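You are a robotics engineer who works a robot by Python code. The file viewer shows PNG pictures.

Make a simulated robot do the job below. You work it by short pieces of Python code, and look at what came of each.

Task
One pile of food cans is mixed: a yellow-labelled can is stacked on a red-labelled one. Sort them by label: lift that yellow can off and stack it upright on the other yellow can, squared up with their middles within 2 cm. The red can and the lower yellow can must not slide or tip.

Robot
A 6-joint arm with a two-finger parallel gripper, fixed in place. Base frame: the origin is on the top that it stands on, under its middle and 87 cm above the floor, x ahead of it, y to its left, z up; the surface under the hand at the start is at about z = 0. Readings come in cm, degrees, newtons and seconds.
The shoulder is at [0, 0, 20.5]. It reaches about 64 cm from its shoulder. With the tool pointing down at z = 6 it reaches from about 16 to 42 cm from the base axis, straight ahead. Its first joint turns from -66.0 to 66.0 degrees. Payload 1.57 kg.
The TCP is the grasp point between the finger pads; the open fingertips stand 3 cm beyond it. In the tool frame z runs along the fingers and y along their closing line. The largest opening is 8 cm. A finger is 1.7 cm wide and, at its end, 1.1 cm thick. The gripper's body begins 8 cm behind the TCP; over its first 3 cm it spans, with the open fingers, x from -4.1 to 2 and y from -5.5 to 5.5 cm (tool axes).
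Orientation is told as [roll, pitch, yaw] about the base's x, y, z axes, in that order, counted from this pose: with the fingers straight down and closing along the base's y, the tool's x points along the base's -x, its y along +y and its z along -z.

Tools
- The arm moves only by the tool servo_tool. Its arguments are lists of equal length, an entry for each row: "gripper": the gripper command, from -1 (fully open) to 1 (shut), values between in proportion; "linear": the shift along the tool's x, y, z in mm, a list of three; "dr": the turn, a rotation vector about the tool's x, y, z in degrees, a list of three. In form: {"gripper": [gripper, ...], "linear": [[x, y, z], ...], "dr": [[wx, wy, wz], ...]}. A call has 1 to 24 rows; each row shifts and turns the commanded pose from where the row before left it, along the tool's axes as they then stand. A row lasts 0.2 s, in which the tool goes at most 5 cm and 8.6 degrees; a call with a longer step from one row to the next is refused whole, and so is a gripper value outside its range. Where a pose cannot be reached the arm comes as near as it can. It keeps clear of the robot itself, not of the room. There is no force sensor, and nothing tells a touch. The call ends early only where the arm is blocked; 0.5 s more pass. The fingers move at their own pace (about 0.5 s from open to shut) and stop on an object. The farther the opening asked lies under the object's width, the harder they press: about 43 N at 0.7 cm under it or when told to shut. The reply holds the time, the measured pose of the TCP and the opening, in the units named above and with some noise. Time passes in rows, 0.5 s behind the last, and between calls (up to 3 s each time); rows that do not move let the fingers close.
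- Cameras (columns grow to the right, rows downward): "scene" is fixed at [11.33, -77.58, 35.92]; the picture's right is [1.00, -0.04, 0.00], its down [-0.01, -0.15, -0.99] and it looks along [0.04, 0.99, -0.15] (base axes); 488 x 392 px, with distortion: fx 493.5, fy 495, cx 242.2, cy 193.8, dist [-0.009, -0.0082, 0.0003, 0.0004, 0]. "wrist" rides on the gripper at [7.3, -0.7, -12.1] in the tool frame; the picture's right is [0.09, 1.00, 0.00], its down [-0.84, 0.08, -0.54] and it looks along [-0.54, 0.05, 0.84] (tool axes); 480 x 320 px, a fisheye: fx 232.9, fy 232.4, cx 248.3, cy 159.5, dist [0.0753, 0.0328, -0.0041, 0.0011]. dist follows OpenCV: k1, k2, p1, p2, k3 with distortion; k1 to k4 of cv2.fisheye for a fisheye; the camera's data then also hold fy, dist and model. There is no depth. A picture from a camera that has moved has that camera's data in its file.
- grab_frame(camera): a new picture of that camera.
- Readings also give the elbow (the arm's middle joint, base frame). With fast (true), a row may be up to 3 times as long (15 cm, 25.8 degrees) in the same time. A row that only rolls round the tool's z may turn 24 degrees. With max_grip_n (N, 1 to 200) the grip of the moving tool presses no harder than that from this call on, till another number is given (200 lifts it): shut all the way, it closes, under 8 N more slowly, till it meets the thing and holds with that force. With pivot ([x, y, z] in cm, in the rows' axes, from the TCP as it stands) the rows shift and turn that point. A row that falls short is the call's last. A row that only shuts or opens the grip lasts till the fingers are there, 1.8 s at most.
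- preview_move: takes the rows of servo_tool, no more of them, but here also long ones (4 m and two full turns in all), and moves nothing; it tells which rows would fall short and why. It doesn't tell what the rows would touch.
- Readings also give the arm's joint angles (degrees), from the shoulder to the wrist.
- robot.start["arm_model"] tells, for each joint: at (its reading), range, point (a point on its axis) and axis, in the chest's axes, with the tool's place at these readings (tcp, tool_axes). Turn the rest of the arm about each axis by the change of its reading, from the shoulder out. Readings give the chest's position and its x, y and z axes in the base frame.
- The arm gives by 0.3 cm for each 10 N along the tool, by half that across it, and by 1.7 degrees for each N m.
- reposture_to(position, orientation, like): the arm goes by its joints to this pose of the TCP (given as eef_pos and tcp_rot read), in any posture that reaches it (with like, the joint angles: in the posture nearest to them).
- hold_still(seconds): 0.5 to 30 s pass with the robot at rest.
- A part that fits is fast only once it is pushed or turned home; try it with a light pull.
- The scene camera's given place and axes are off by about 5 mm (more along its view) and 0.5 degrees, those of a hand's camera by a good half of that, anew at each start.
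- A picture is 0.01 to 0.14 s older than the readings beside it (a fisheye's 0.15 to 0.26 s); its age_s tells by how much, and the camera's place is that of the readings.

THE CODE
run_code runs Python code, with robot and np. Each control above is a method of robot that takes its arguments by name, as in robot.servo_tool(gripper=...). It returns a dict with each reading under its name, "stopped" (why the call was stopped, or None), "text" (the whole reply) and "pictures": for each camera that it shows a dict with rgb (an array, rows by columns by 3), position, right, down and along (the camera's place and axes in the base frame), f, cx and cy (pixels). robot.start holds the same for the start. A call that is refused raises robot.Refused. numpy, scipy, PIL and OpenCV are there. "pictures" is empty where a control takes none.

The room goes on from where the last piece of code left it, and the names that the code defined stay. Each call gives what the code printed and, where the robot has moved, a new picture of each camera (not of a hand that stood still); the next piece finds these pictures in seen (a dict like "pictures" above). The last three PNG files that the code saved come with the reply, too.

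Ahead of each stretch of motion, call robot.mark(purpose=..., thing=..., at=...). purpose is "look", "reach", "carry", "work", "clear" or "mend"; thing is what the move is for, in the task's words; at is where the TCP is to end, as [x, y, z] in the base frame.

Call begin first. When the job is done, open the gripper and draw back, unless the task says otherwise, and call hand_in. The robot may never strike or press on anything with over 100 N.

Request:
begin()

```text
The code runs in /workdir/runs/start0.
time_s: 0.0
eef_pos: [17.06, -15.28, 30.72]
tcp_rot: [-0.2, -0.1, 0.1]
grip_width: 7.99
joint angles: [31.5, 8.0, 0.0, 59.9, -0.2, 112.0, -31.5]
elbow: [4.49, -2.94, 42.57]
chest position: [0.0, -0.05, 20.47]
chest axes: [[1.0, 0.0004, 0.0], [-0.0004, 1.0, 0.0], [0.0, 0.0, 1.0]]
at 0 s; pictures: scene, wrist
```

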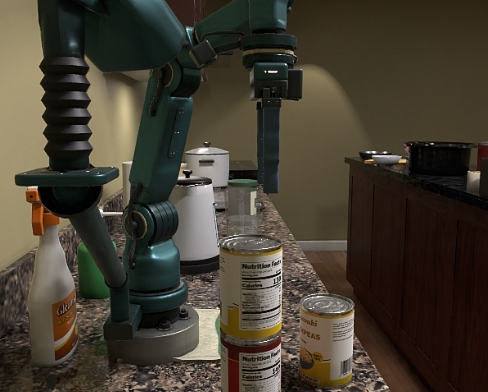

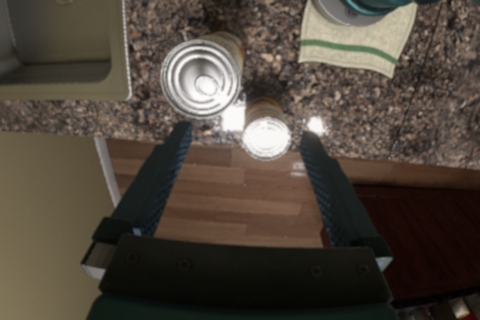

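```python
from PIL import Image
import cv2, json
S=robot.start
for k,v in S.items():
    if k!='pictures': print(k,v)
for c,p in S['pictures'].items():
    print(c,{k:v for k,v in p.items() if k!='rgb'}, p['rgb'].shape)
    im=Image.fromarray(p['rgb']); im.resize((im.width*3,im.height*3),Image.BICUBIC).save(f'{c}0.png')
```

```text
stopped None
text time_s: 0.0
eef_pos: [17.06, -15.28, 30.72]
tcp_rot: [-0.2, -0.1, 0.1]
grip_width: 7.99
joint angles: [31.5, 8.0, 0.0, 59.9, -0.2, 112.0, -31.5]
elbow: [4.49, -2.94, 42.57]
chest position: [0.0, -0.05, 20.47]
chest axes: [[1.0, 0.0004, 0.0], [-0.0004, 1.0, 0.0], [0.0, 0.0, 1.0]]
time_s 0.0
eef_pos [17.06, -15.28, 30.72]
tcp_rot [-0.2, -0.1, 0.1]
grip_width 7.99
joint angles [31.5, 8.0, 0.0, 59.9, -0.2, 112.0, -31.5]
elbow [4.49, -2.94, 42.57]
chest position [0.0, -0.05, 20.47]
chest axes [[1.0, 0.0004, 0.0], [-0.0004, 1.0, 0.0], [0.0, 0.0, 1.0]]
arm_model {'at': [31.54, 7.99, 0.0, 59.92, -0.16, 112.0, -31.54], 'range': [[-64.0, 64.0], [-84.0, 118.0], [0.0, 0.0], [2.0, 147.0], [-164.0, 164.0], [-115.0, 115.0], [-172.0, 172.0]], 'point': [[0.0, 0.0, -10.5], [0.0, 0.0, 0.0], [0.81, -0.49, 6.74], [4.67, -2.86, 22.13], [8.8, -5.4, 26.63], [17.05, -15.21, 31.59], [17.05, -15.23, 25.69]], 'axis': [[0.0, 0.0, -1.0], [0.5231, 0.8523, 0.0], [0.0, 0.0, 0.0], [0.5231, 0.8523, 0.0], [0.7897, -0.4847, 0.3761], [0.524, 0.8517, -0.0026], [0.0, -0.0031, -1.0]], 'slides': [False, False, False, False, False, False, False], 'tcp': [17.05, -15.27, 10.19], 'tool_axes': [[-1.0, 0.001, 0.0], [0.001, 1.0, -0.0031], [0.0, -0.0031, -1.0]]}
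scene {'position': array([ 11.33, -77.58,  35.92]), 'right': array([ 0.9992, -0.0403,  0.    ]), 'down': array([-0.0061, -0.15  , -0.9887]), 'along': array([ 0.0399,  0.9879, -0.1501]), 'f': 493.5, 'cx': 242.2, 'cy': 193.8, 'fy': 495.0, 'dist': array([-0.009 , -0.0082,  0.0003,  0.0004,  0.    ]), 'model': 'radial', 'age_s': 0.092} (392, 488, 3)
wrist {'position': array([  9.57, -15.9 ,  42.73]), 'right': array([-0.0929,  0.9957, -0.0031]), 'down': array([0.8364, 0.0797, 0.5423]), 'along': array([ 0.5401,  0.0478, -0.8402]), 'f': 232.9, 'cx': 248.3, 'cy': 159.5, 'fy': 232.4, 'dist': array([ 0.0753,  0.0328, -0.0041,  0.0011]), 'model': 'fisheye', 'age_s': 0.228} (320, 480, 3)
at 0 s; pictures: scene0.png, wrist0.png
```

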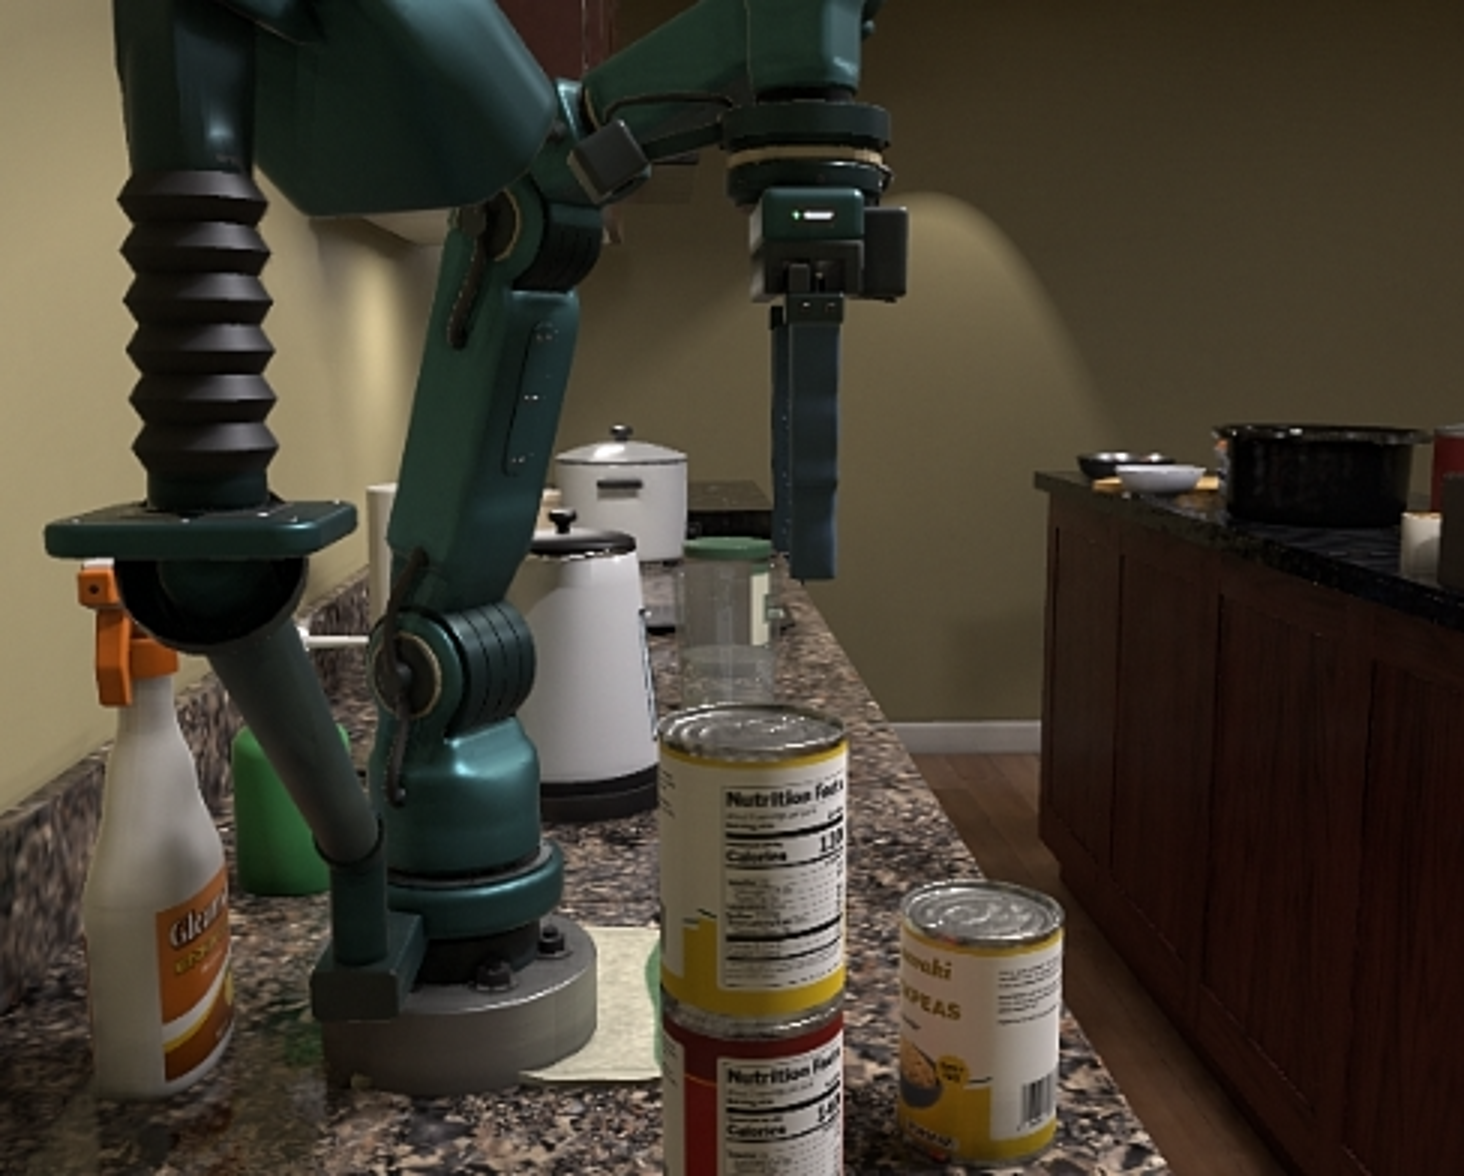

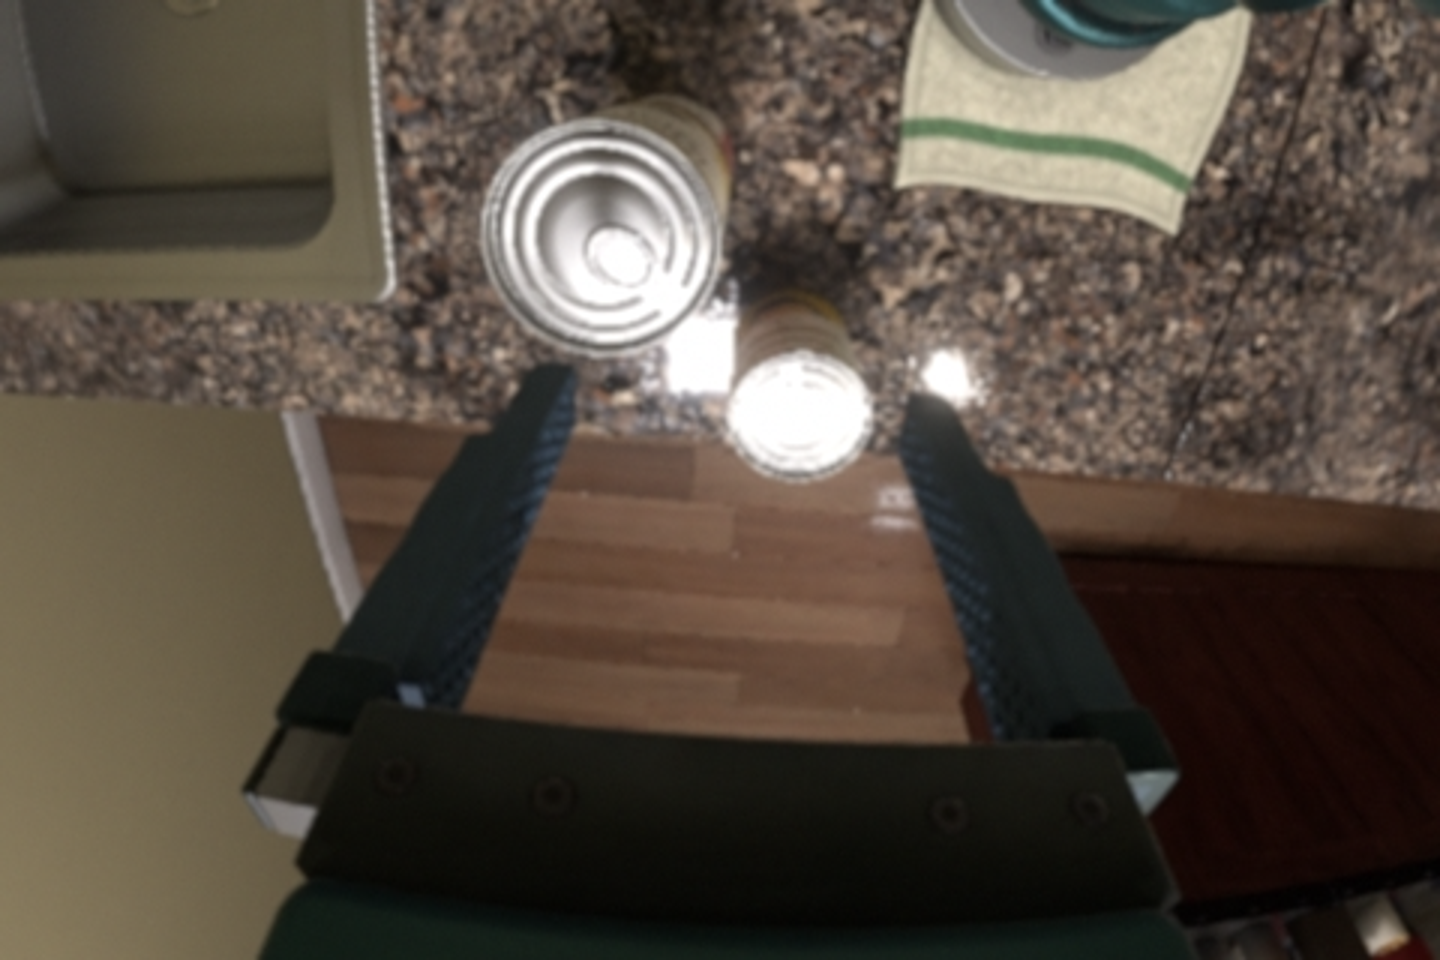

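```python
def grab(c,n=4):
    ps=[robot.grab_frame(camera=c)['pictures'][c] for _ in range(n)]
    p=dict(ps[-1]); p['rgb']=np.mean([q['rgb'].astype(float) for q in ps],0)
    return p
sc0=grab('scene',6); wr0=grab('wrist',6)
print({k:v for k,v in wr0.items() if k!='rgb'})
def proj(p,X):
    X=np.atleast_2d(X)-p['position']
    x=X@p['right'];y=X@p['down'];z=X@p['along']
    d=p['dist']
    if p['model']=='fisheye':
        r=np.hypot(x,y);th=np.arctan2(r,z)
        td=th*(1+d[0]*th**2+d[1]*th**4+d[2]*th**6+d[3]*th**8)
        s=td/np.maximum(r,1e-9)
        return np.c_[p['f']*x*s+p['cx'],p['fy']*y*s+p['cy']]
    a=x/z;b=y/z;r2=a*a+b*b
    k=1+d[0]*r2+d[1]*r2**2+d[4]*r2**3
    return np.c_[p['f']*(a*k+2*d[2]*a*b+d[3]*(r2+2*a*a))+p['cx'],p['fy']*(b*k+d[2]*(r2+2*b*b)+2*d[3]*a*b)+p['cy']]
def ray(p,uv):
    uv=np.atleast_2d(np.array(uv,float))
    K=np.array([[p['f'],0,p['cx']],[0,p['fy'],p['cy']],[0,0,1]])
    if p['model']=='fisheye': n=cv2.fisheye.undistortPoints(uv[:,None],K,np.array(p['dist']))[:,0]
    else: n=cv2.undistortPoints(uv[:,None],K,np.array(p['dist']))[:,0]
    d=n[:,:1]*p['right']+n[:,1:]*p['down']+p['along']
    return d/np.linalg.norm(d,axis=1)[:,None]
def tri(obs):
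    A=np.zeros((3,3));b=np.zeros(3)
    for p,uv in obs:
        d=ray(p,uv)[0];M=np.eye(3)-np.outer(d,d);A+=M;b+=M@p['position']
    X=np.linalg.solve(A,b)
    return X,[proj(p,X)[0]-uv for p,uv in obs]
def crop(p,box,s,name,curves=(),gain=1):
    x0,y0,x1,y1=box
    a=np.clip(255*(p['rgb'][y0:y1,x0:x1]/255.)**(1/gain),0,255).astype(np.uint8)
    a=cv2.resize(a,None,fx=s,fy=s,interpolation=cv2.INTER_CUBIC)
    for C in curves:
        uv=proj(p,C)
        for u,v in uv:
            cv2.circle(a,(int(round((u-x0+.5)*s-.5)),int(round((v-y0+.5)*s-.5))),1,(255,0,255),-1)
    Image.fromarray(a).save(name)
def circ(c,r,n=72):
    t=np.linspace(0,2*np.pi,n,endpoint=False)
    return np.c_[c[0]+r*np.cos(t),c[1]+r*np.sin(t),np.full(n,c[2])]
print(tri([(sc0,(751/3-.33,728/3-.33)),(wr0,(601/3-.33,236/3-.33))]))
print(tri([(sc0,(983/3-.33,912/3-.33)),(wr0,(799/3-.33,415/3-.33))]))
crop(sc0,(205,222,365,392),7,'a.png')
crop(wr0,(150,20,310,170),7,'b.png')
```

```text
{'position': array([  9.57, -15.9 ,  42.73]), 'right': array([-0.0929,  0.9957, -0.0031]), 'down': array([0.8364, 0.0797, 0.5423]), 'along': array([ 0.5401,  0.0478, -0.8402]), 'f': 232.9, 'cx': 248.3, 'cy': 159.5, 'fy': 232.4, 'dist': array([ 0.0753,  0.0328, -0.0041,  0.0011]), 'model': 'fisheye', 'age_s': 0.228}
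(array([ 14.71456718, -19.95817893,  21.31275198]), [array([ 1.02449902, -0.26365403]), array([ 0.07317679, -1.35655365])])
(array([ 26.08167613, -11.65942229,  10.24444931]), [array([ 0.5559925, -0.2796906]), array([ 0.06689424, -0.55515081])])
at 0 s; pictures: a.png, b.png
```

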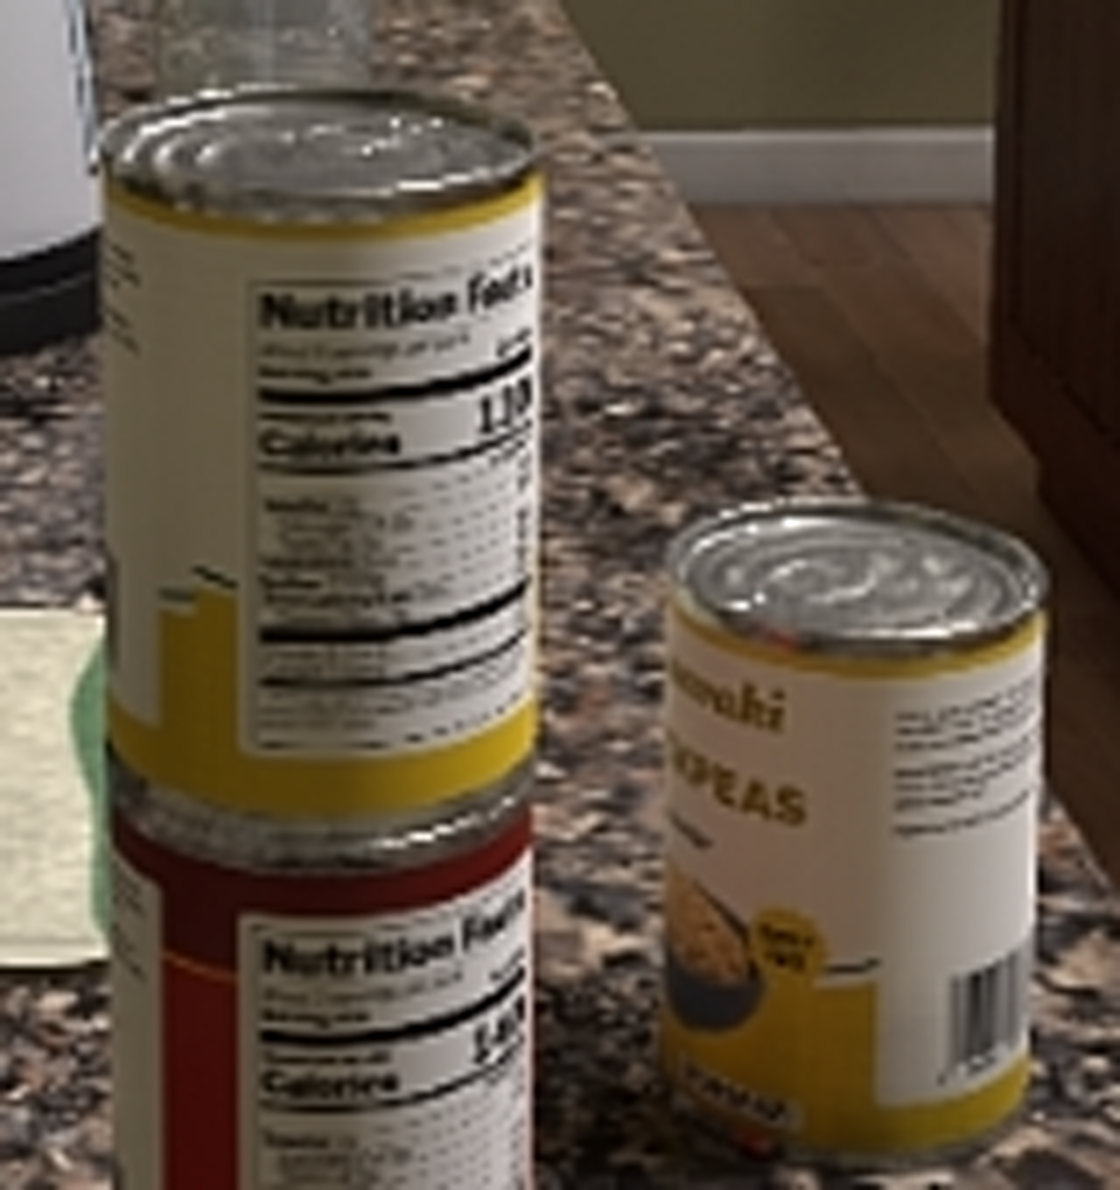

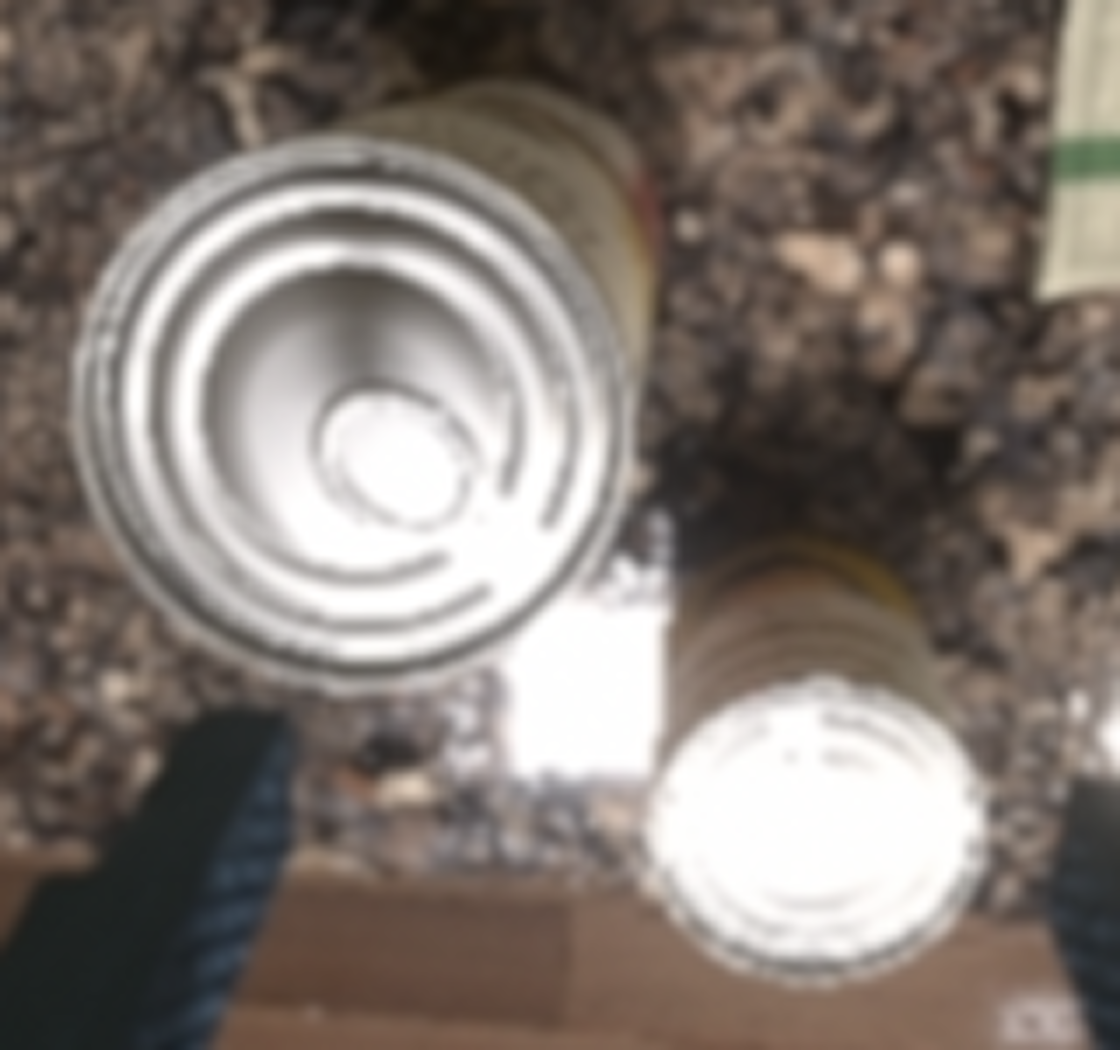

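```python
from scipy.optimize import least_squares
from scipy.spatial.transform import Rotation as Rot
def un(pts,x0,y0,s): 
    pts=np.array(pts,float); return (pts+.5)/s-.5+[x0,y0]
A_sc=un([(100,158),(543,158),(322,87),(322,205),(180,106),(465,108)],205,222,7)
A_wr=un([(72,405),(350,133),(636,420),(350,696),(150,222),(552,215),(548,612),(150,610)],150,20,7)
B_sc=un([(668,568),(1050,585),(850,498),(865,645)],205,222,7)
B_wr=un([(645,830),(990,830),(820,677),(815,986),(700,940),(935,940),(700,718),(940,722)],150,20,7)
def cres(p,uv,c,r):
    C=proj(p,circ(c,r,1440)); m=C.mean(0)
    out=[]
    for q in uv:
        d=np.linalg.norm(C-q,axis=1);i=d.argmin()
        t=C[(i+1)%1440]-C[i-1];n=np.array([t[1],-t[0]]);n/=np.linalg.norm(n)
        if n@(C[i]-m)<0:n=-n
        out.append((q-C[i])@n)
    return np.array(out)
def fit(obs,x0):
    r=least_squares(lambda x:np.concatenate([cres(p,uv,x[:3],x[3]) for p,uv in obs]),x0,diff_step=1e-4)
    return r.x,r.fun.round(2)
A,ra=fit([(sc0,A_sc),(wr0,A_wr)],[14.7,-20,21.3,3.7]);print(A,ra)
B,rb=fit([(sc0,B_sc),(wr0,B_wr)],[26,-11.7,10.3,3.7]);print(B,rb)
crop(sc0,(205,222,365,392),7,'a.png',[circ(A,A[3]),circ(B,B[3]),circ([A[0],A[1],A[2]-10.8],A[3]),circ([B[0],B[1],B[2]-10.8],B[3])])
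R0=np.diag([-1.,1,-1])
def toolR(rpy): return Rot.from_euler('xyz',rpy,degrees=True).as_matrix()@R0
def fingers(pos,R,w=8):
    out=[]
    for s in(-1,1):
        for x in(-.85,.85):
            z=np.linspace(-7,3,21);out.append(np.c_[np.full(21,x),np.full(21,s*w/2),z])
        out.append(np.c_[np.full(6,.85),s*np.linspace(w/2,w/2+1.1,6),np.full(6,3)])
    return [o@R.T+pos for o in out]
Rs=np.array(S['arm_model']['tool_axes']).T
crop(wr0,(130,90,370,260),6,'b.png',fingers(np.array(S['eef_pos']),toolR(S['tcp_rot'])),gain=1.8)
crop(sc0,(225,40,325,210),7,'c.png',fingers(np.array(S['eef_pos']),toolR(S['tcp_rot'])),gain=1.5)
```

```text
[ 15.008541   -20.03034386  21.35103318   3.84220386] [ 2.98 -1.8   0.47  0.57  0.08 -1.16 -0.29 -0.68 -0.14  1.08 -1.78  0.27
 -0.98  1.55]
[ 26.16142336 -11.58168523  10.42730405   3.86340884] [ 1.2  -1.62 -0.27  1.32  0.15 -0.02 -0.74  1.24  0.1   0.72 -0.09 -0.96]
at 0 s; pictures: a.png, b.png, c.png
```

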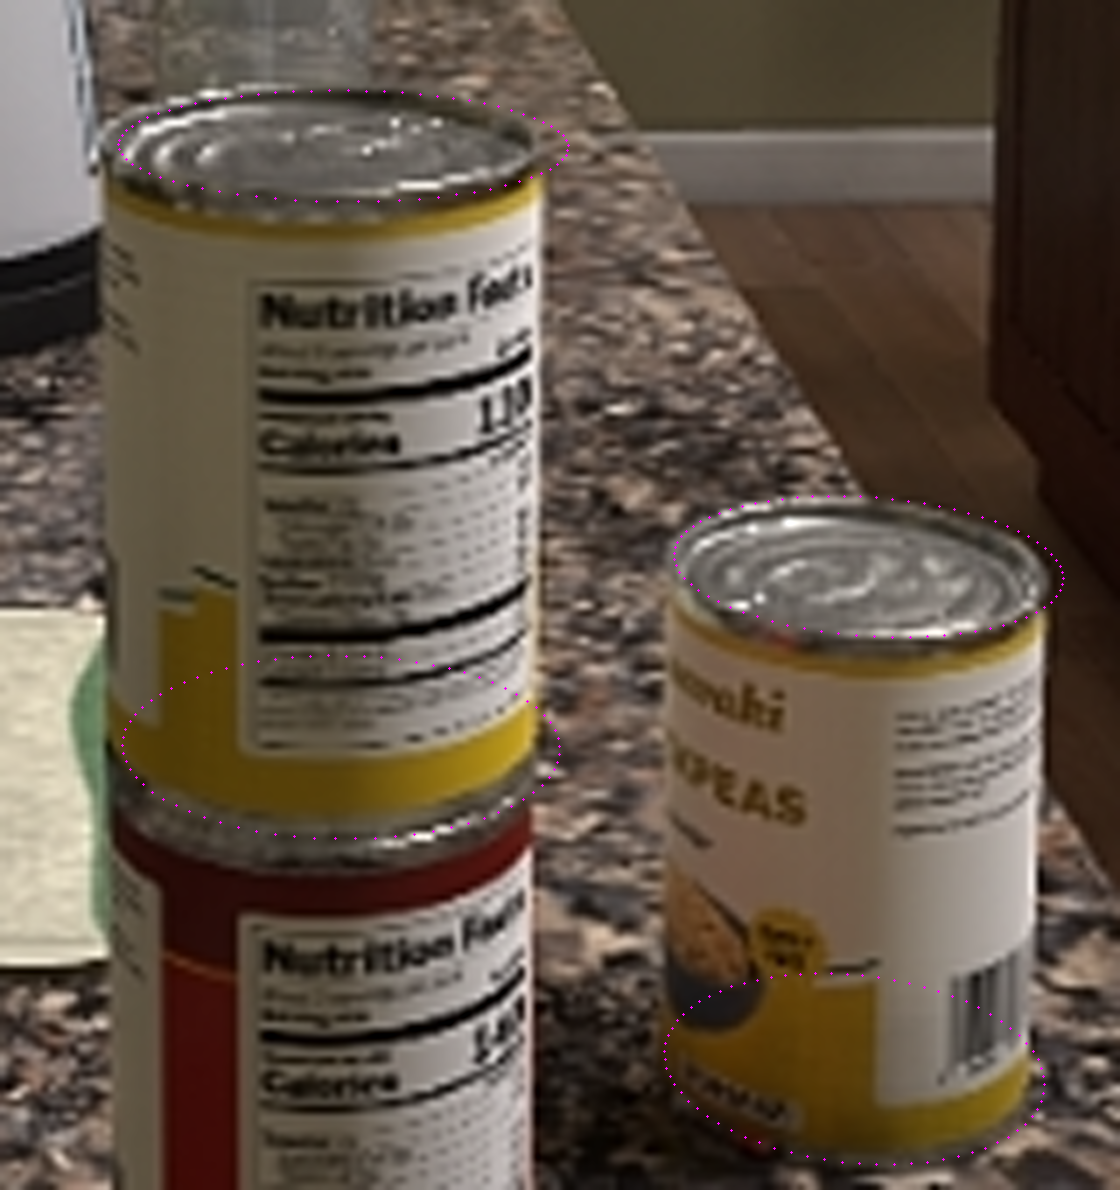

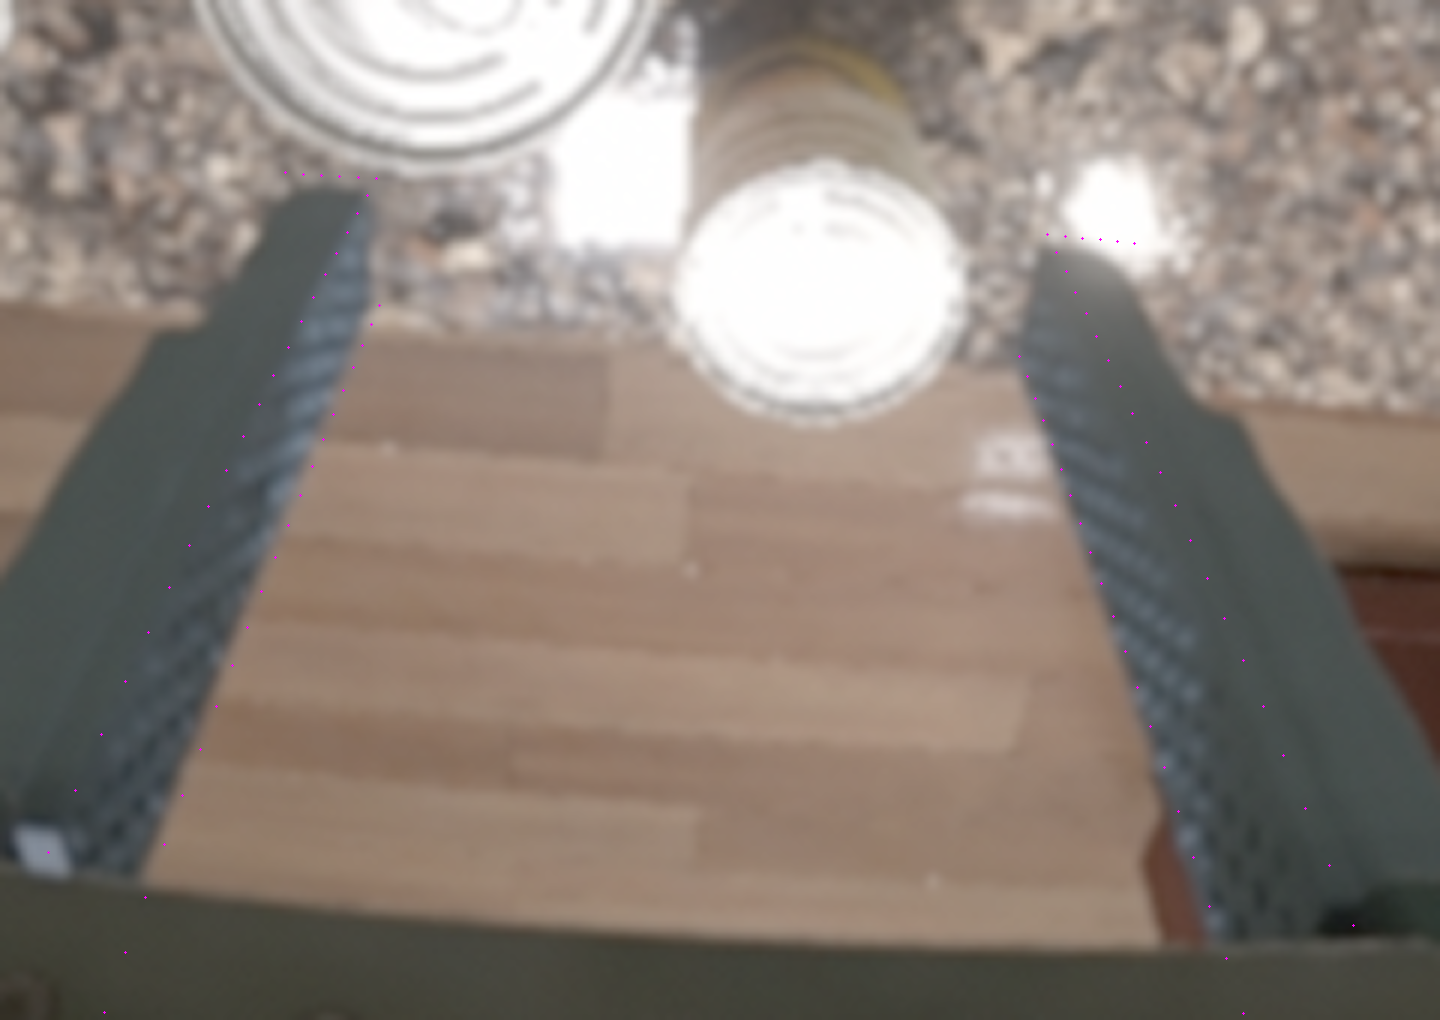

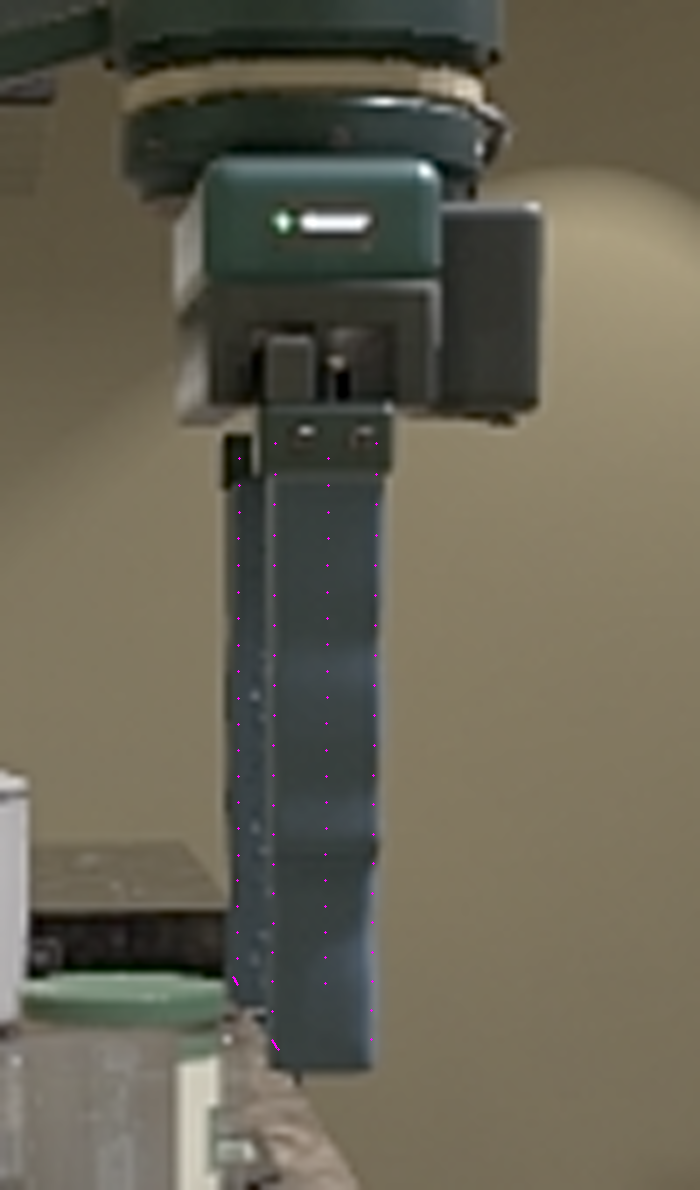

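```python
from scipy.ndimage import map_coordinates, gaussian_filter1d
pos0=np.array(S['eef_pos']);Rt0=toolR(S['tcp_rot'])
def edge(p,uv,n,L=4,sign=0,ch=None):
    g=p['rgb'].mean(2) if ch is None else p['rgb'][:,:,ch]
    t=np.arange(-L,L+.01,.1); tt=np.array([n[1],-n[0]])
    v=np.mean([map_coordinates(g,[uv[1]+t*n[1]+k*tt[1],uv[0]+t*n[0]+k*tt[0]],order=3) for k in(-.7,0,.7)],0)
    d=np.gradient(gaussian_filter1d(v,3,mode='nearest'))
    d=np.abs(d) if sign==0 else d*sign
    i=d.argmax();return uv+t[i]*np.array(n),t[i],d[i]*10
fe=[]
for s in(-1,1):
    for z in np.arange(-3,2.6,.5):
        X=np.array([[-.85,s*4,z],[-.85,s*4,z+.1]])@Rt0.T+pos0
        a,b=proj(wr0,X);t=(b-a)/np.linalg.norm(b-a);n=np.array([t[1],-t[0]])
        if n[0]*s>0:n=-n
        q,off,st=edge(wr0,a,n,4,1,0);fe.append((s,z,q));print(s,z,q.round(1),round(off,1),round(st,1))
crop(wr0,(160,110,210,160),16,'a.png',gain=1.8)
crop(wr0,(285,118,335,168),16,'b.png',gain=1.8)
```

```text
-1 -3.0 [169.4 193.5] -1.5 25.3
-1 -2.5 [171.9 187.6] -1.3 21.7
-1 -2.0 [174.2 181.9] -1.3 17.7
-1 -1.5 [176.3 176.6] -1.3 21.0
-1 -1.0 [178.6 171.6] -1.1 14.6
-1 -0.5 [180.6 166.9] -1.0 22.1
-1 0.0 [182.3 162.3] -1.2 13.1
-1 0.5 [184.2 158.1] -1.0 14.6
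-1 1.0 [185.5 154. ] -1.4 16.6
-1 1.5 [187.4 150.3] -1.1 13.4
-1 2.0 [188.8 146.6] -1.3 18.1
-1 2.5 [190.  143.1] -1.5 30.4
1 -3.0 [317.8 204.6] 1.4 16.6
1 -2.5 [315.8 198.4] 1.3 22.4
1 -2.0 [313.9 192.6] 1.2 24.7
1 -1.5 [312.  187.2] 1.2 17.6
1 -1.0 [310.3 182. ] 1.1 24.2
1 -0.5 [308.5 177.1] 1.2 23.1
1 0.0 [306.9 172.5] 1.1 27.4
1 0.5 [305.3 168.1] 1.1 35.7
1 1.0 [303.8 164. ] 1.2 40.9
1 1.5 [302.4 160. ] 1.1 33.1
1 2.0 [300.8 156.3] 1.3 26.3
1 2.5 [299.6 152.7] 1.2 31.6
at 0 s; pictures: a.png, b.png
```

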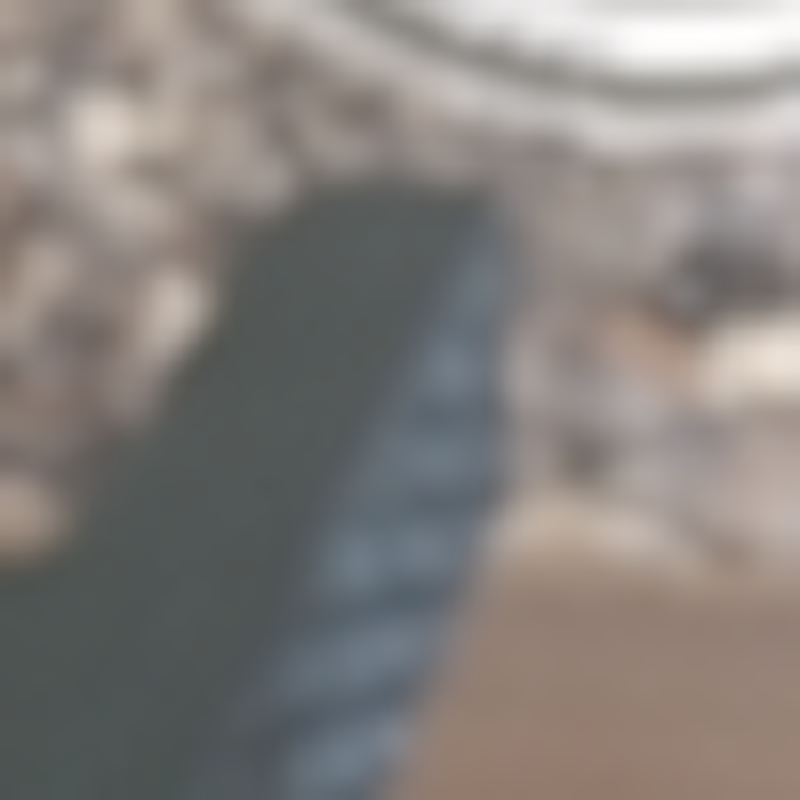

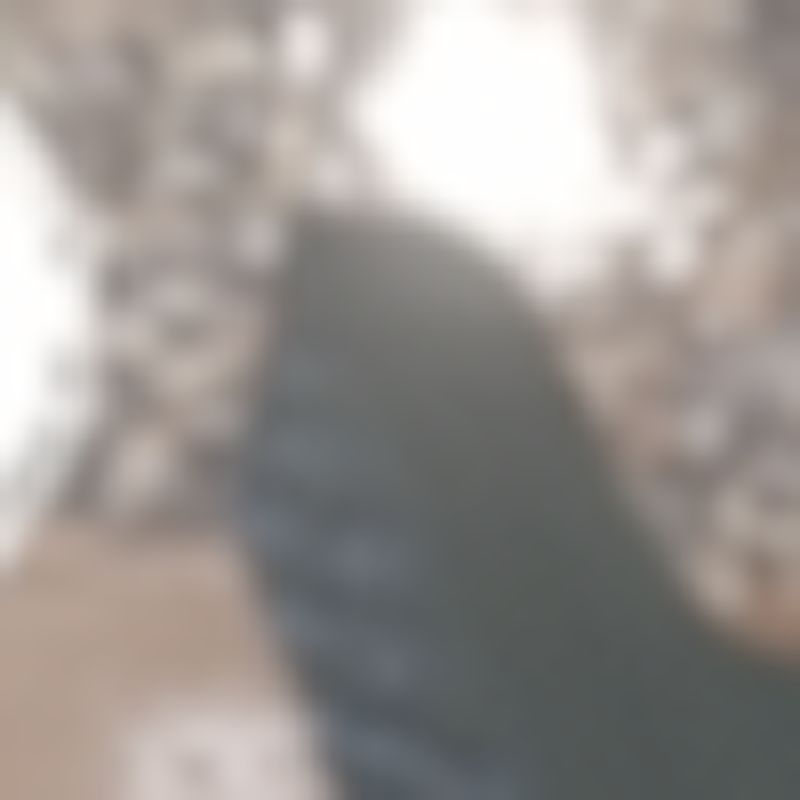

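```python
def cam_tool(p,pos,R): return R.T@(p['position']-pos), R.T@np.c_[p['right'],p['down'],p['along']]
def adj(p,d):
    # d: shift (cm) and turn (deg) in camera axes
    M=np.c_[p['right'],p['down'],p['along']];q=dict(p)
    q['position']=p['position']+M@d[:3]
    M2=M@Rot.from_rotvec(np.radians(d[3:])).as_matrix()
    q['right'],q['down'],q['along']=M2.T;return q
def cres(p,uv,c,r):
    C=proj(p,circ(c,r,720)); m=C.mean(0);out=[]
    for q in uv:
        i=np.linalg.norm(C-q,axis=1).argmin()
        t=C[(i+1)%720]-C[i-1];n=np.array([t[1],-t[0]]);n/=np.linalg.norm(n)
        if n@(C[i]-m)<0:n=-n
        out.append((q-C[i])@n)
    return np.array(out)
Abot_sc=un([(322,842)],205,222,7); Bbot_sc=un([(860,1166)],205,222,7)
tipw=np.array([(190.8,121.2),(302.7,130.5)])
tips_sc=un([(270,1071),(374,1071)],225,40,7)
W=lambda X,pos=pos0,R=Rt0:np.atleast_2d(X)@R.T+pos
def base_res(x):
    ds,dw,A,B,r,h,bl=x[:6],x[6:12],x[12:15],x[15:18],x[18],x[19],x[20]
    s=adj(sc0,ds);w=adj(wr0,dw);o=[]
    o+=[cres(s,A_sc,A,r)/.5,cres(s,B_sc,B,r)/.5,(cres(w,A_wr,A,r)-bl)/.5,(cres(w,B_wr,B,r)-bl)/.7]
    o+=[cres(s,Abot_sc,A-[0,0,h],r)/1,cres(s,Bbot_sc,B-[0,0,h],r)/1]
    o+=[[(A[2]-B[2]-h+.05)/.12,(B[2]-h)/.3,(bl-.7)/.5]]
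    e=[]
    for sg,z,q in fe:
        a,b=proj(w,W([[-.85,sg*4,z],[-.85,sg*4,z+.1]]));t=(b-a)/np.linalg.norm(b-a);e.append((q-a)@[t[1],-t[0]])
    o+=[np.array(e)/.6,(proj(w,W([[.85,-4,3],[.85,4,3]]))-tipw).ravel()/1.0]
    o+=[(proj(s,W([[.85,-4.9,3],[-.85,-4.9,3]]))-tips_sc).ravel()/1.0]
    o+=[ds/[.4,.4,.7,.4,.4,.4],dw/[.25,.25,.3,.25,.25,.25]]
    return np.concatenate(o)
x0=np.r_[np.zeros(12),A[:3],B[:3],3.8,10.9,.7]
def jac(f):
    def J(x):
        return np.array([(f(x+e*.01)-f(x-e*.01))/.02 for e in np.eye(len(x))]).T
    return J
r=least_squares(base_res,x0,jac=jac(base_res));X0=r.x
sd=np.sqrt(np.diag(np.linalg.inv(r.jac.T@r.jac)))
np.set_printoptions(suppress=True,precision=2,linewidth=150)
print(X0,sd,r.cost,r.fun,sep='\n')

def rows(pos,R,targets):
    # targets: list of (pos cm, R, grip)
    g=[];L=[];D=[];pos=np.array(pos,float)
    for p,Rn,gr in targets:
        L.append((R.T@(np.array(p)-pos)*10).tolist());D.append(np.degrees(Rot.from_matrix(R.T@Rn).as_rotvec()).tolist());g.append(float(gr))
        pos=np.array(p,float);R=Rn
    return dict(gripper=g,linear=L,dr=D)
A=X0[12:15];B=X0[15:18]
print(robot.preview_move(**rows(pos0,Rt0,[([A[0],A[1],26],R0,-1),([A[0],A[1],19],R0,-1),([A[0],A[1],22],R0,-1),([B[0],B[1],22],R0,-1),([B[0],B[1],19],R0,-1),([B[0],B[1],30],R0,-1)]))['text'])
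```

```text
[  0.29  -0.45   1.08  -0.11  -0.07   0.02   0.1   -0.05   0.12   0.14  -0.01   0.2   14.89 -19.82  21.7   25.93 -11.58  10.91   3.74  10.73   0.25]
[0.27 0.24 0.44 0.23 0.26 0.28 0.05 0.08 0.08 0.19 0.19 0.2  0.05 0.05 0.09 0.12 0.09 0.14 0.03 0.1  0.29]
24.033942095068515
[ 1.36 -0.07  1.79  0.22 -0.02 -0.43 -0.2   0.54  0.94  1.42 -0.65 -0.05 -0.3   0.81 -2.65  1.43 -2.93  2.1   0.14  0.4   0.46  0.56 -0.93  0.34
  0.89  0.01 -0.52 -0.77  0.91  0.62 -0.91  0.27 -0.    0.06  0.11 -0.17 -0.28  0.1  -0.19  0.53  0.07  0.44  0.82  0.06 -0.08 -0.22 -0.19 -0.33
 -0.14 -0.28 -0.26 -0.07 -0.21  0.14 -0.01 -0.39 -0.71  0.47 -1.08 -0.5  -0.58 -0.7  -0.7   0.72 -1.11  1.54 -0.27 -0.18  0.04  0.38 -0.2   0.38
  0.57 -0.04  0.79]
would fall short: row 6 (row 6: joint 5 at its end (1 is at the shoulder); short by 0.9 cm and 0.0 degrees; no clear posture reaches the last pose from here; it does with the tool turned by [0.0, -15.0, 0.0] degrees about the base axes)
at 0 s; pictures: scene, wrist
```

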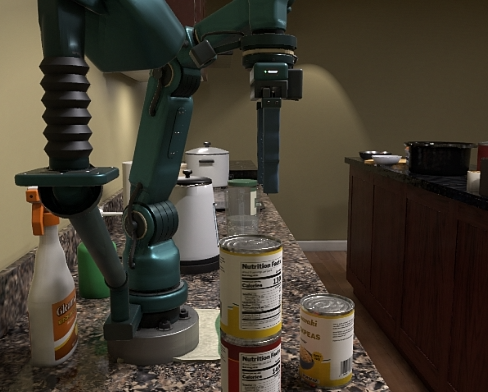

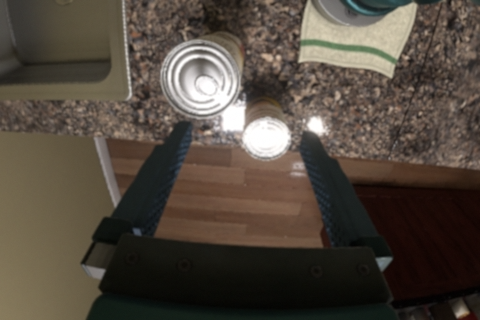

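```python
def path(p0,p1,n,Ra,Rb,g):
    out=[];dv=Rot.from_matrix(Ra.T@Rb).as_rotvec()
    for i in range(1,n+1):
        t=i/n;s=t*t*(3-2*t)
        out.append((np.array(p0)+(np.array(p1)-p0)*s,Ra@Rot.from_rotvec(dv*s).as_matrix(),g))
    return out
tgt=np.array([A[0],A[1],25.7])
T=[]
n=6;dv=Rot.from_matrix(Rt0.T@R0).as_rotvec()
for i in range(1,n+1):
    t=i/n;s=t*t*(3-2*t)
    c=np.array([A[0],A[1],29.0])
    T.append(((1-s)**2*pos0+2*s*(1-s)*c+s*s*tgt,Rt0@Rot.from_rotvec(dv*s).as_matrix(),-1))
robot.mark(purpose="reach",thing="yellow can on the red can",at=tgt.tolist())
r1=robot.servo_tool(**rows(pos0,Rt0,T));print(r1['text'])
wr1=grab('wrist',6);sc1=grab('scene',4)
print({k:v for k,v in wr1.items() if k!='rgb'})
w=adj(wr1,X0[6:12]);s=adj(sc1,X0[:6])
pos1=np.array(r1['eef_pos']);Rt1=toolR(r1['tcp_rot'])
crop(w,(160,60,340,220),6,'a.png',[circ(A,X0[18]),circ(B,X0[18])]+fingers(pos1,Rt1))
crop(s,(205,160,365,330),6,'b.png',[circ(A,X0[18]),circ(B,X0[18])]+fingers(pos1,Rt1))
```

```text
time_s: 1.6
eef_pos: [14.8, -19.98, 25.84]
tcp_rot: [-0.2, -0.1, 0.1]
grip_width: 7.99
joint angles: [43.8, 8.1, 0.0, 75.6, -0.1, 96.2, -43.8]
elbow: [3.91, -4.02, 42.87]
joints allow a turn about the tool's z of: [210.0, -120.0]
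chest position: [0.0, -0.05, 20.47]
chest axes: [[1.0, 0.0, 0.0], [0.0, 1.0, 0.0], [0.0, 0.0, 1.0]]
{'position': array([  7.5 , -20.42,  37.66]), 'right': array([-0.09,  1.  , -0.  ]), 'down': array([0.84, 0.08, 0.54]), 'along': array([ 0.54,  0.05, -0.84]), 'f': 232.9, 'cx': 248.3, 'cy': 159.5, 'fy': 232.4, 'dist': array([ 0.08,  0.03, -0.  ,  0.  ]), 'model': 'fisheye', 'age_s': 0.251}
at 2 s; pictures: scene, wrist, a.png, b.png
```

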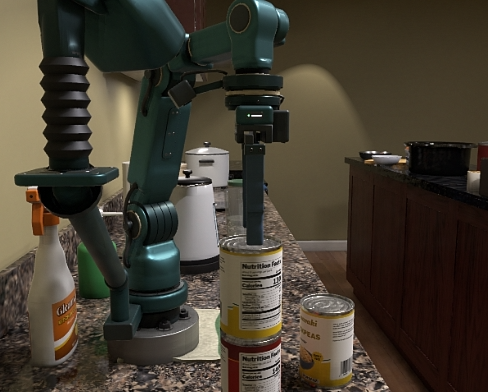

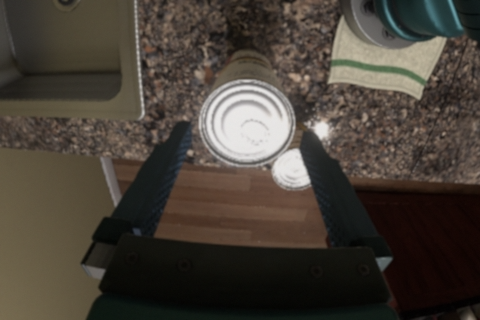

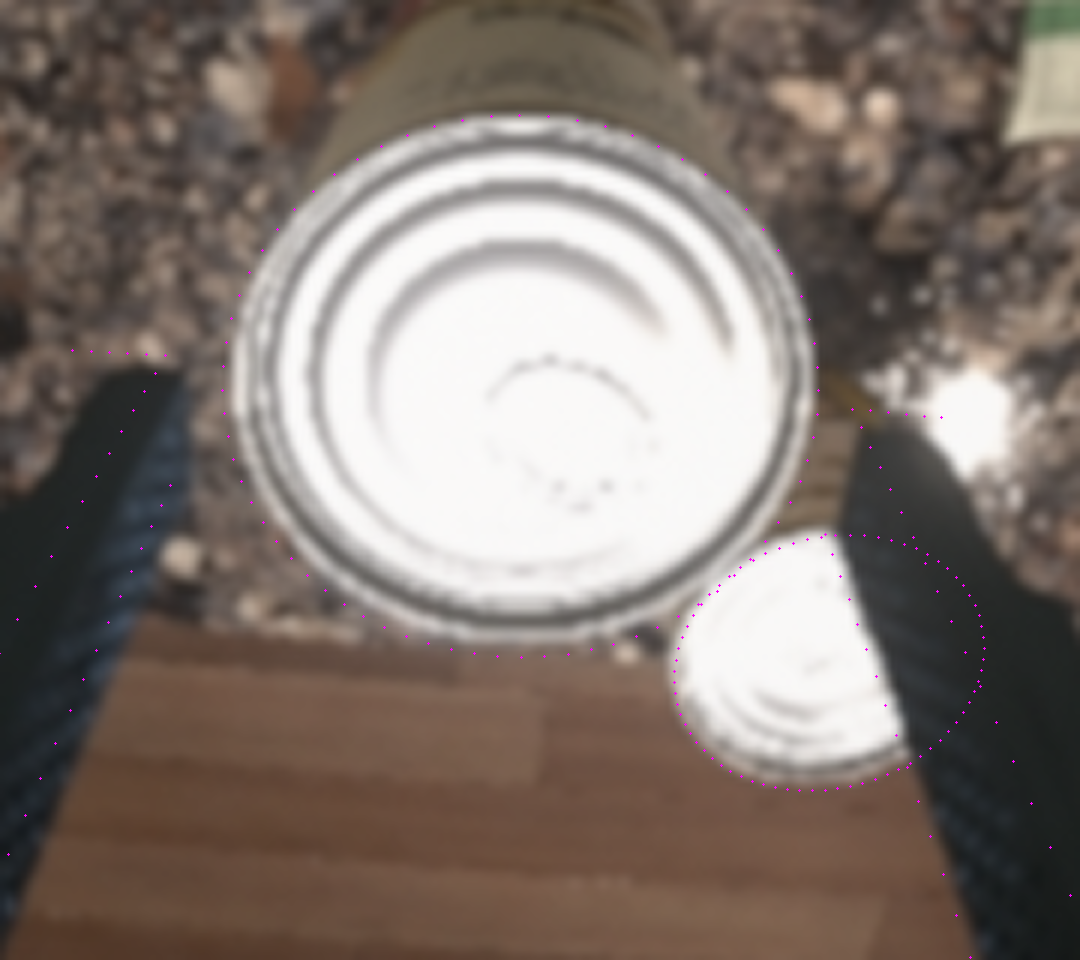

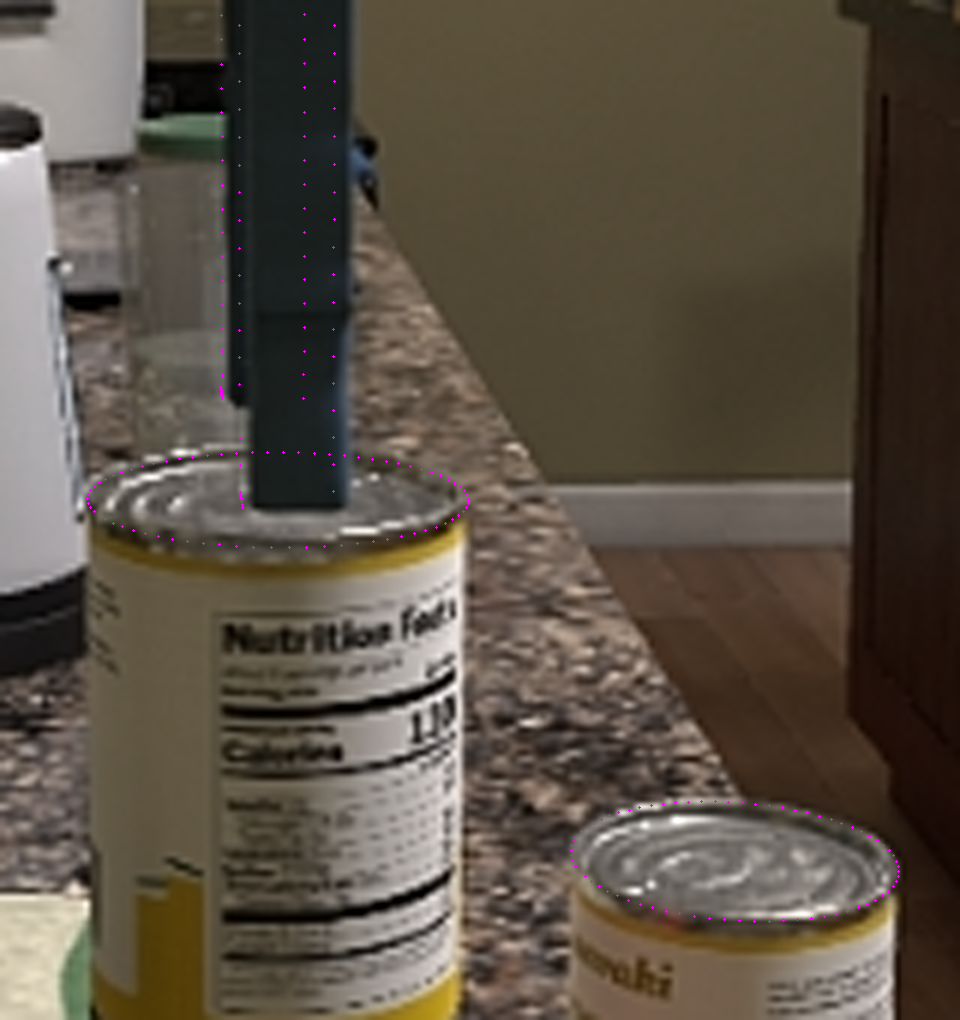

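```python
def ring(p,c,r,mode,L=3,n=36):
    C=proj(p,circ(c,r,n));m=C.mean(0);out=[]
    g=p['rgb'].mean(2)
    for q in C:
        nn=(q-m)/np.linalg.norm(q-m)
        if mode=='edge': e,off,st=edge(p,q,nn,L,-1)
        else:
            t=np.arange(-L,L+.01,.1);v=map_coordinates(g,[q[1]+t*nn[1],q[0]+t*nn[0]],order=3);i=v.argmin();e=q+t[i]*nn;st=min(v[0],v[-1])-v[i]
        if st>12: out.append(e)
    return np.array(out)
w0=adj(wr0,X0[6:12]);ct,Mt=cam_tool(w0,pos0,Rt0)
def toolcam(p):
    q=dict(p);q['position']=R0@ct;q['right'],q['down'],q['along']=(R0@Mt).T;return q
t1=toolcam(wr1);t0=toolcam(wr0)
def fitc(p,uv,x0,fix):
    f=lambda x:np.r_[cres(p,uv,x[:3],x[3]),(x[fix]-x0[fix])*100]
    r=least_squares(f,x0,jac=jac(f),loss='soft_l1',f_scale=.3);return r.x,np.std(r.fun)
c=np.array([-.15,0,-4.1])
e1=ring(t1,c,3.7,'edge');d1=ring(t1,c,3.4,'dark',2.5)
for z in(-3.8,-4.0,-4.2,-4.4):
    print(z,fitc(t1,e1,np.array([-.15,0,z,3.7]),2),fitc(t1,d1,np.array([-.15,0,z-.1,3.4]),2))
c0=A-pos0
e0=ring(t0,c0,3.74,'edge');d0=ring(t0,c0,3.4,'dark',2)
for z in(-8.8,-9,-9.2,-9.4):
    print(z,fitc(t0,e0,np.r_[c0[:2],z,3.7],2),fitc(t0,d0,np.r_[c0[:2],z-.1,3.4],2))
am=S['arm_model']
def fk(q):
    P=np.array(am['tcp'],float);R=np.array(am['tool_axes']).T
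    for i in range(6,-1,-1):
        ax=np.array(am['axis'][i]);
        if not ax.any():continue
        Q=Rot.from_rotvec(ax/np.linalg.norm(ax)*np.radians(q[i]-am['at'][i])).as_matrix()
        P=Q@(P-am['point'][i])+am['point'][i];R=Q@R
    return P+np.array([0,-.05,20.47]),Rot.from_matrix(R@R0.T).as_euler('xyz',degrees=True)
print(fk(S['joint angles']),fk(r1['joint angles']))
for i in range(3):
    g=robot.grab_frame(camera='wrist');print({k:v for k,v in g.items() if k not in('pictures','text')},g['pictures']['wrist']['position'])
cc,_=fitc(t1,e1,np.array([-.15,0,-4.1,3.7]),2)
crop(t1,(160,60,340,220),6,'a.png',[circ(cc,cc[3])]+fingers(np.zeros(3),R0))
```

```text
-3.8 (array([-0.3 , -0.01, -3.8 ,  3.59]), np.float64(0.14819206981434002)) (array([-0.27,  0.01, -3.9 ,  3.28]), np.float64(0.6201485299778693))
-4.0 (array([-0.21, -0.  , -4.  ,  3.64]), np.float64(0.14819202971901044)) (array([-0.18,  0.02, -4.1 ,  3.32]), np.float64(0.6201483149664931))
-4.2 (array([-0.11,  0.01, -4.2 ,  3.68]), np.float64(0.14819193365121466)) (array([-0.09,  0.03, -4.3 ,  3.36]), np.float64(0.6201483764899345))
-4.4 (array([-0.02,  0.01, -4.4 ,  3.73]), np.float64(0.1481919680374527)) (array([ 0.  ,  0.04, -4.5 ,  3.4 ]), np.float64(0.6201483819083191))
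-8.8 (array([-2.22, -4.47, -8.8 ,  3.7 ]), np.float64(0.4795330322723189)) (array([-2.17, -4.47, -8.9 ,  3.35]), np.float64(0.5269737044162011))
-9 (array([-2.17, -4.51, -9.  ,  3.74]), np.float64(0.4795330405041241)) (array([-2.12, -4.51, -9.1 ,  3.38]), np.float64(0.5269737831492075))
-9.2 (array([-2.12, -4.55, -9.2 ,  3.77]), np.float64(0.4795330345497598)) (array([-2.07, -4.55, -9.3 ,  3.41]), np.float64(0.5269886478749967))
-9.4 (array([-2.07, -4.59, -9.4 ,  3.81]), np.float64(0.4795330181637287)) (array([-2.02, -4.58, -9.5 ,  3.44]), np.float64(0.5269738831702587))
(array([ 17.06, -15.32,  30.66]), array([-0.21,  0.01, -0.07])) (array([ 14.86, -19.95,  25.66]), array([-0.15, -0.  , -0.01]))
{'stopped': None, 'taken': ''} [  7.5  -20.42  37.66]
{'stopped': None, 'taken': ''} [  7.5  -20.42  37.66]
{'stopped': None, 'taken': ''} [  7.5  -20.42  37.66]
at 2 s; pictures: a.png
```

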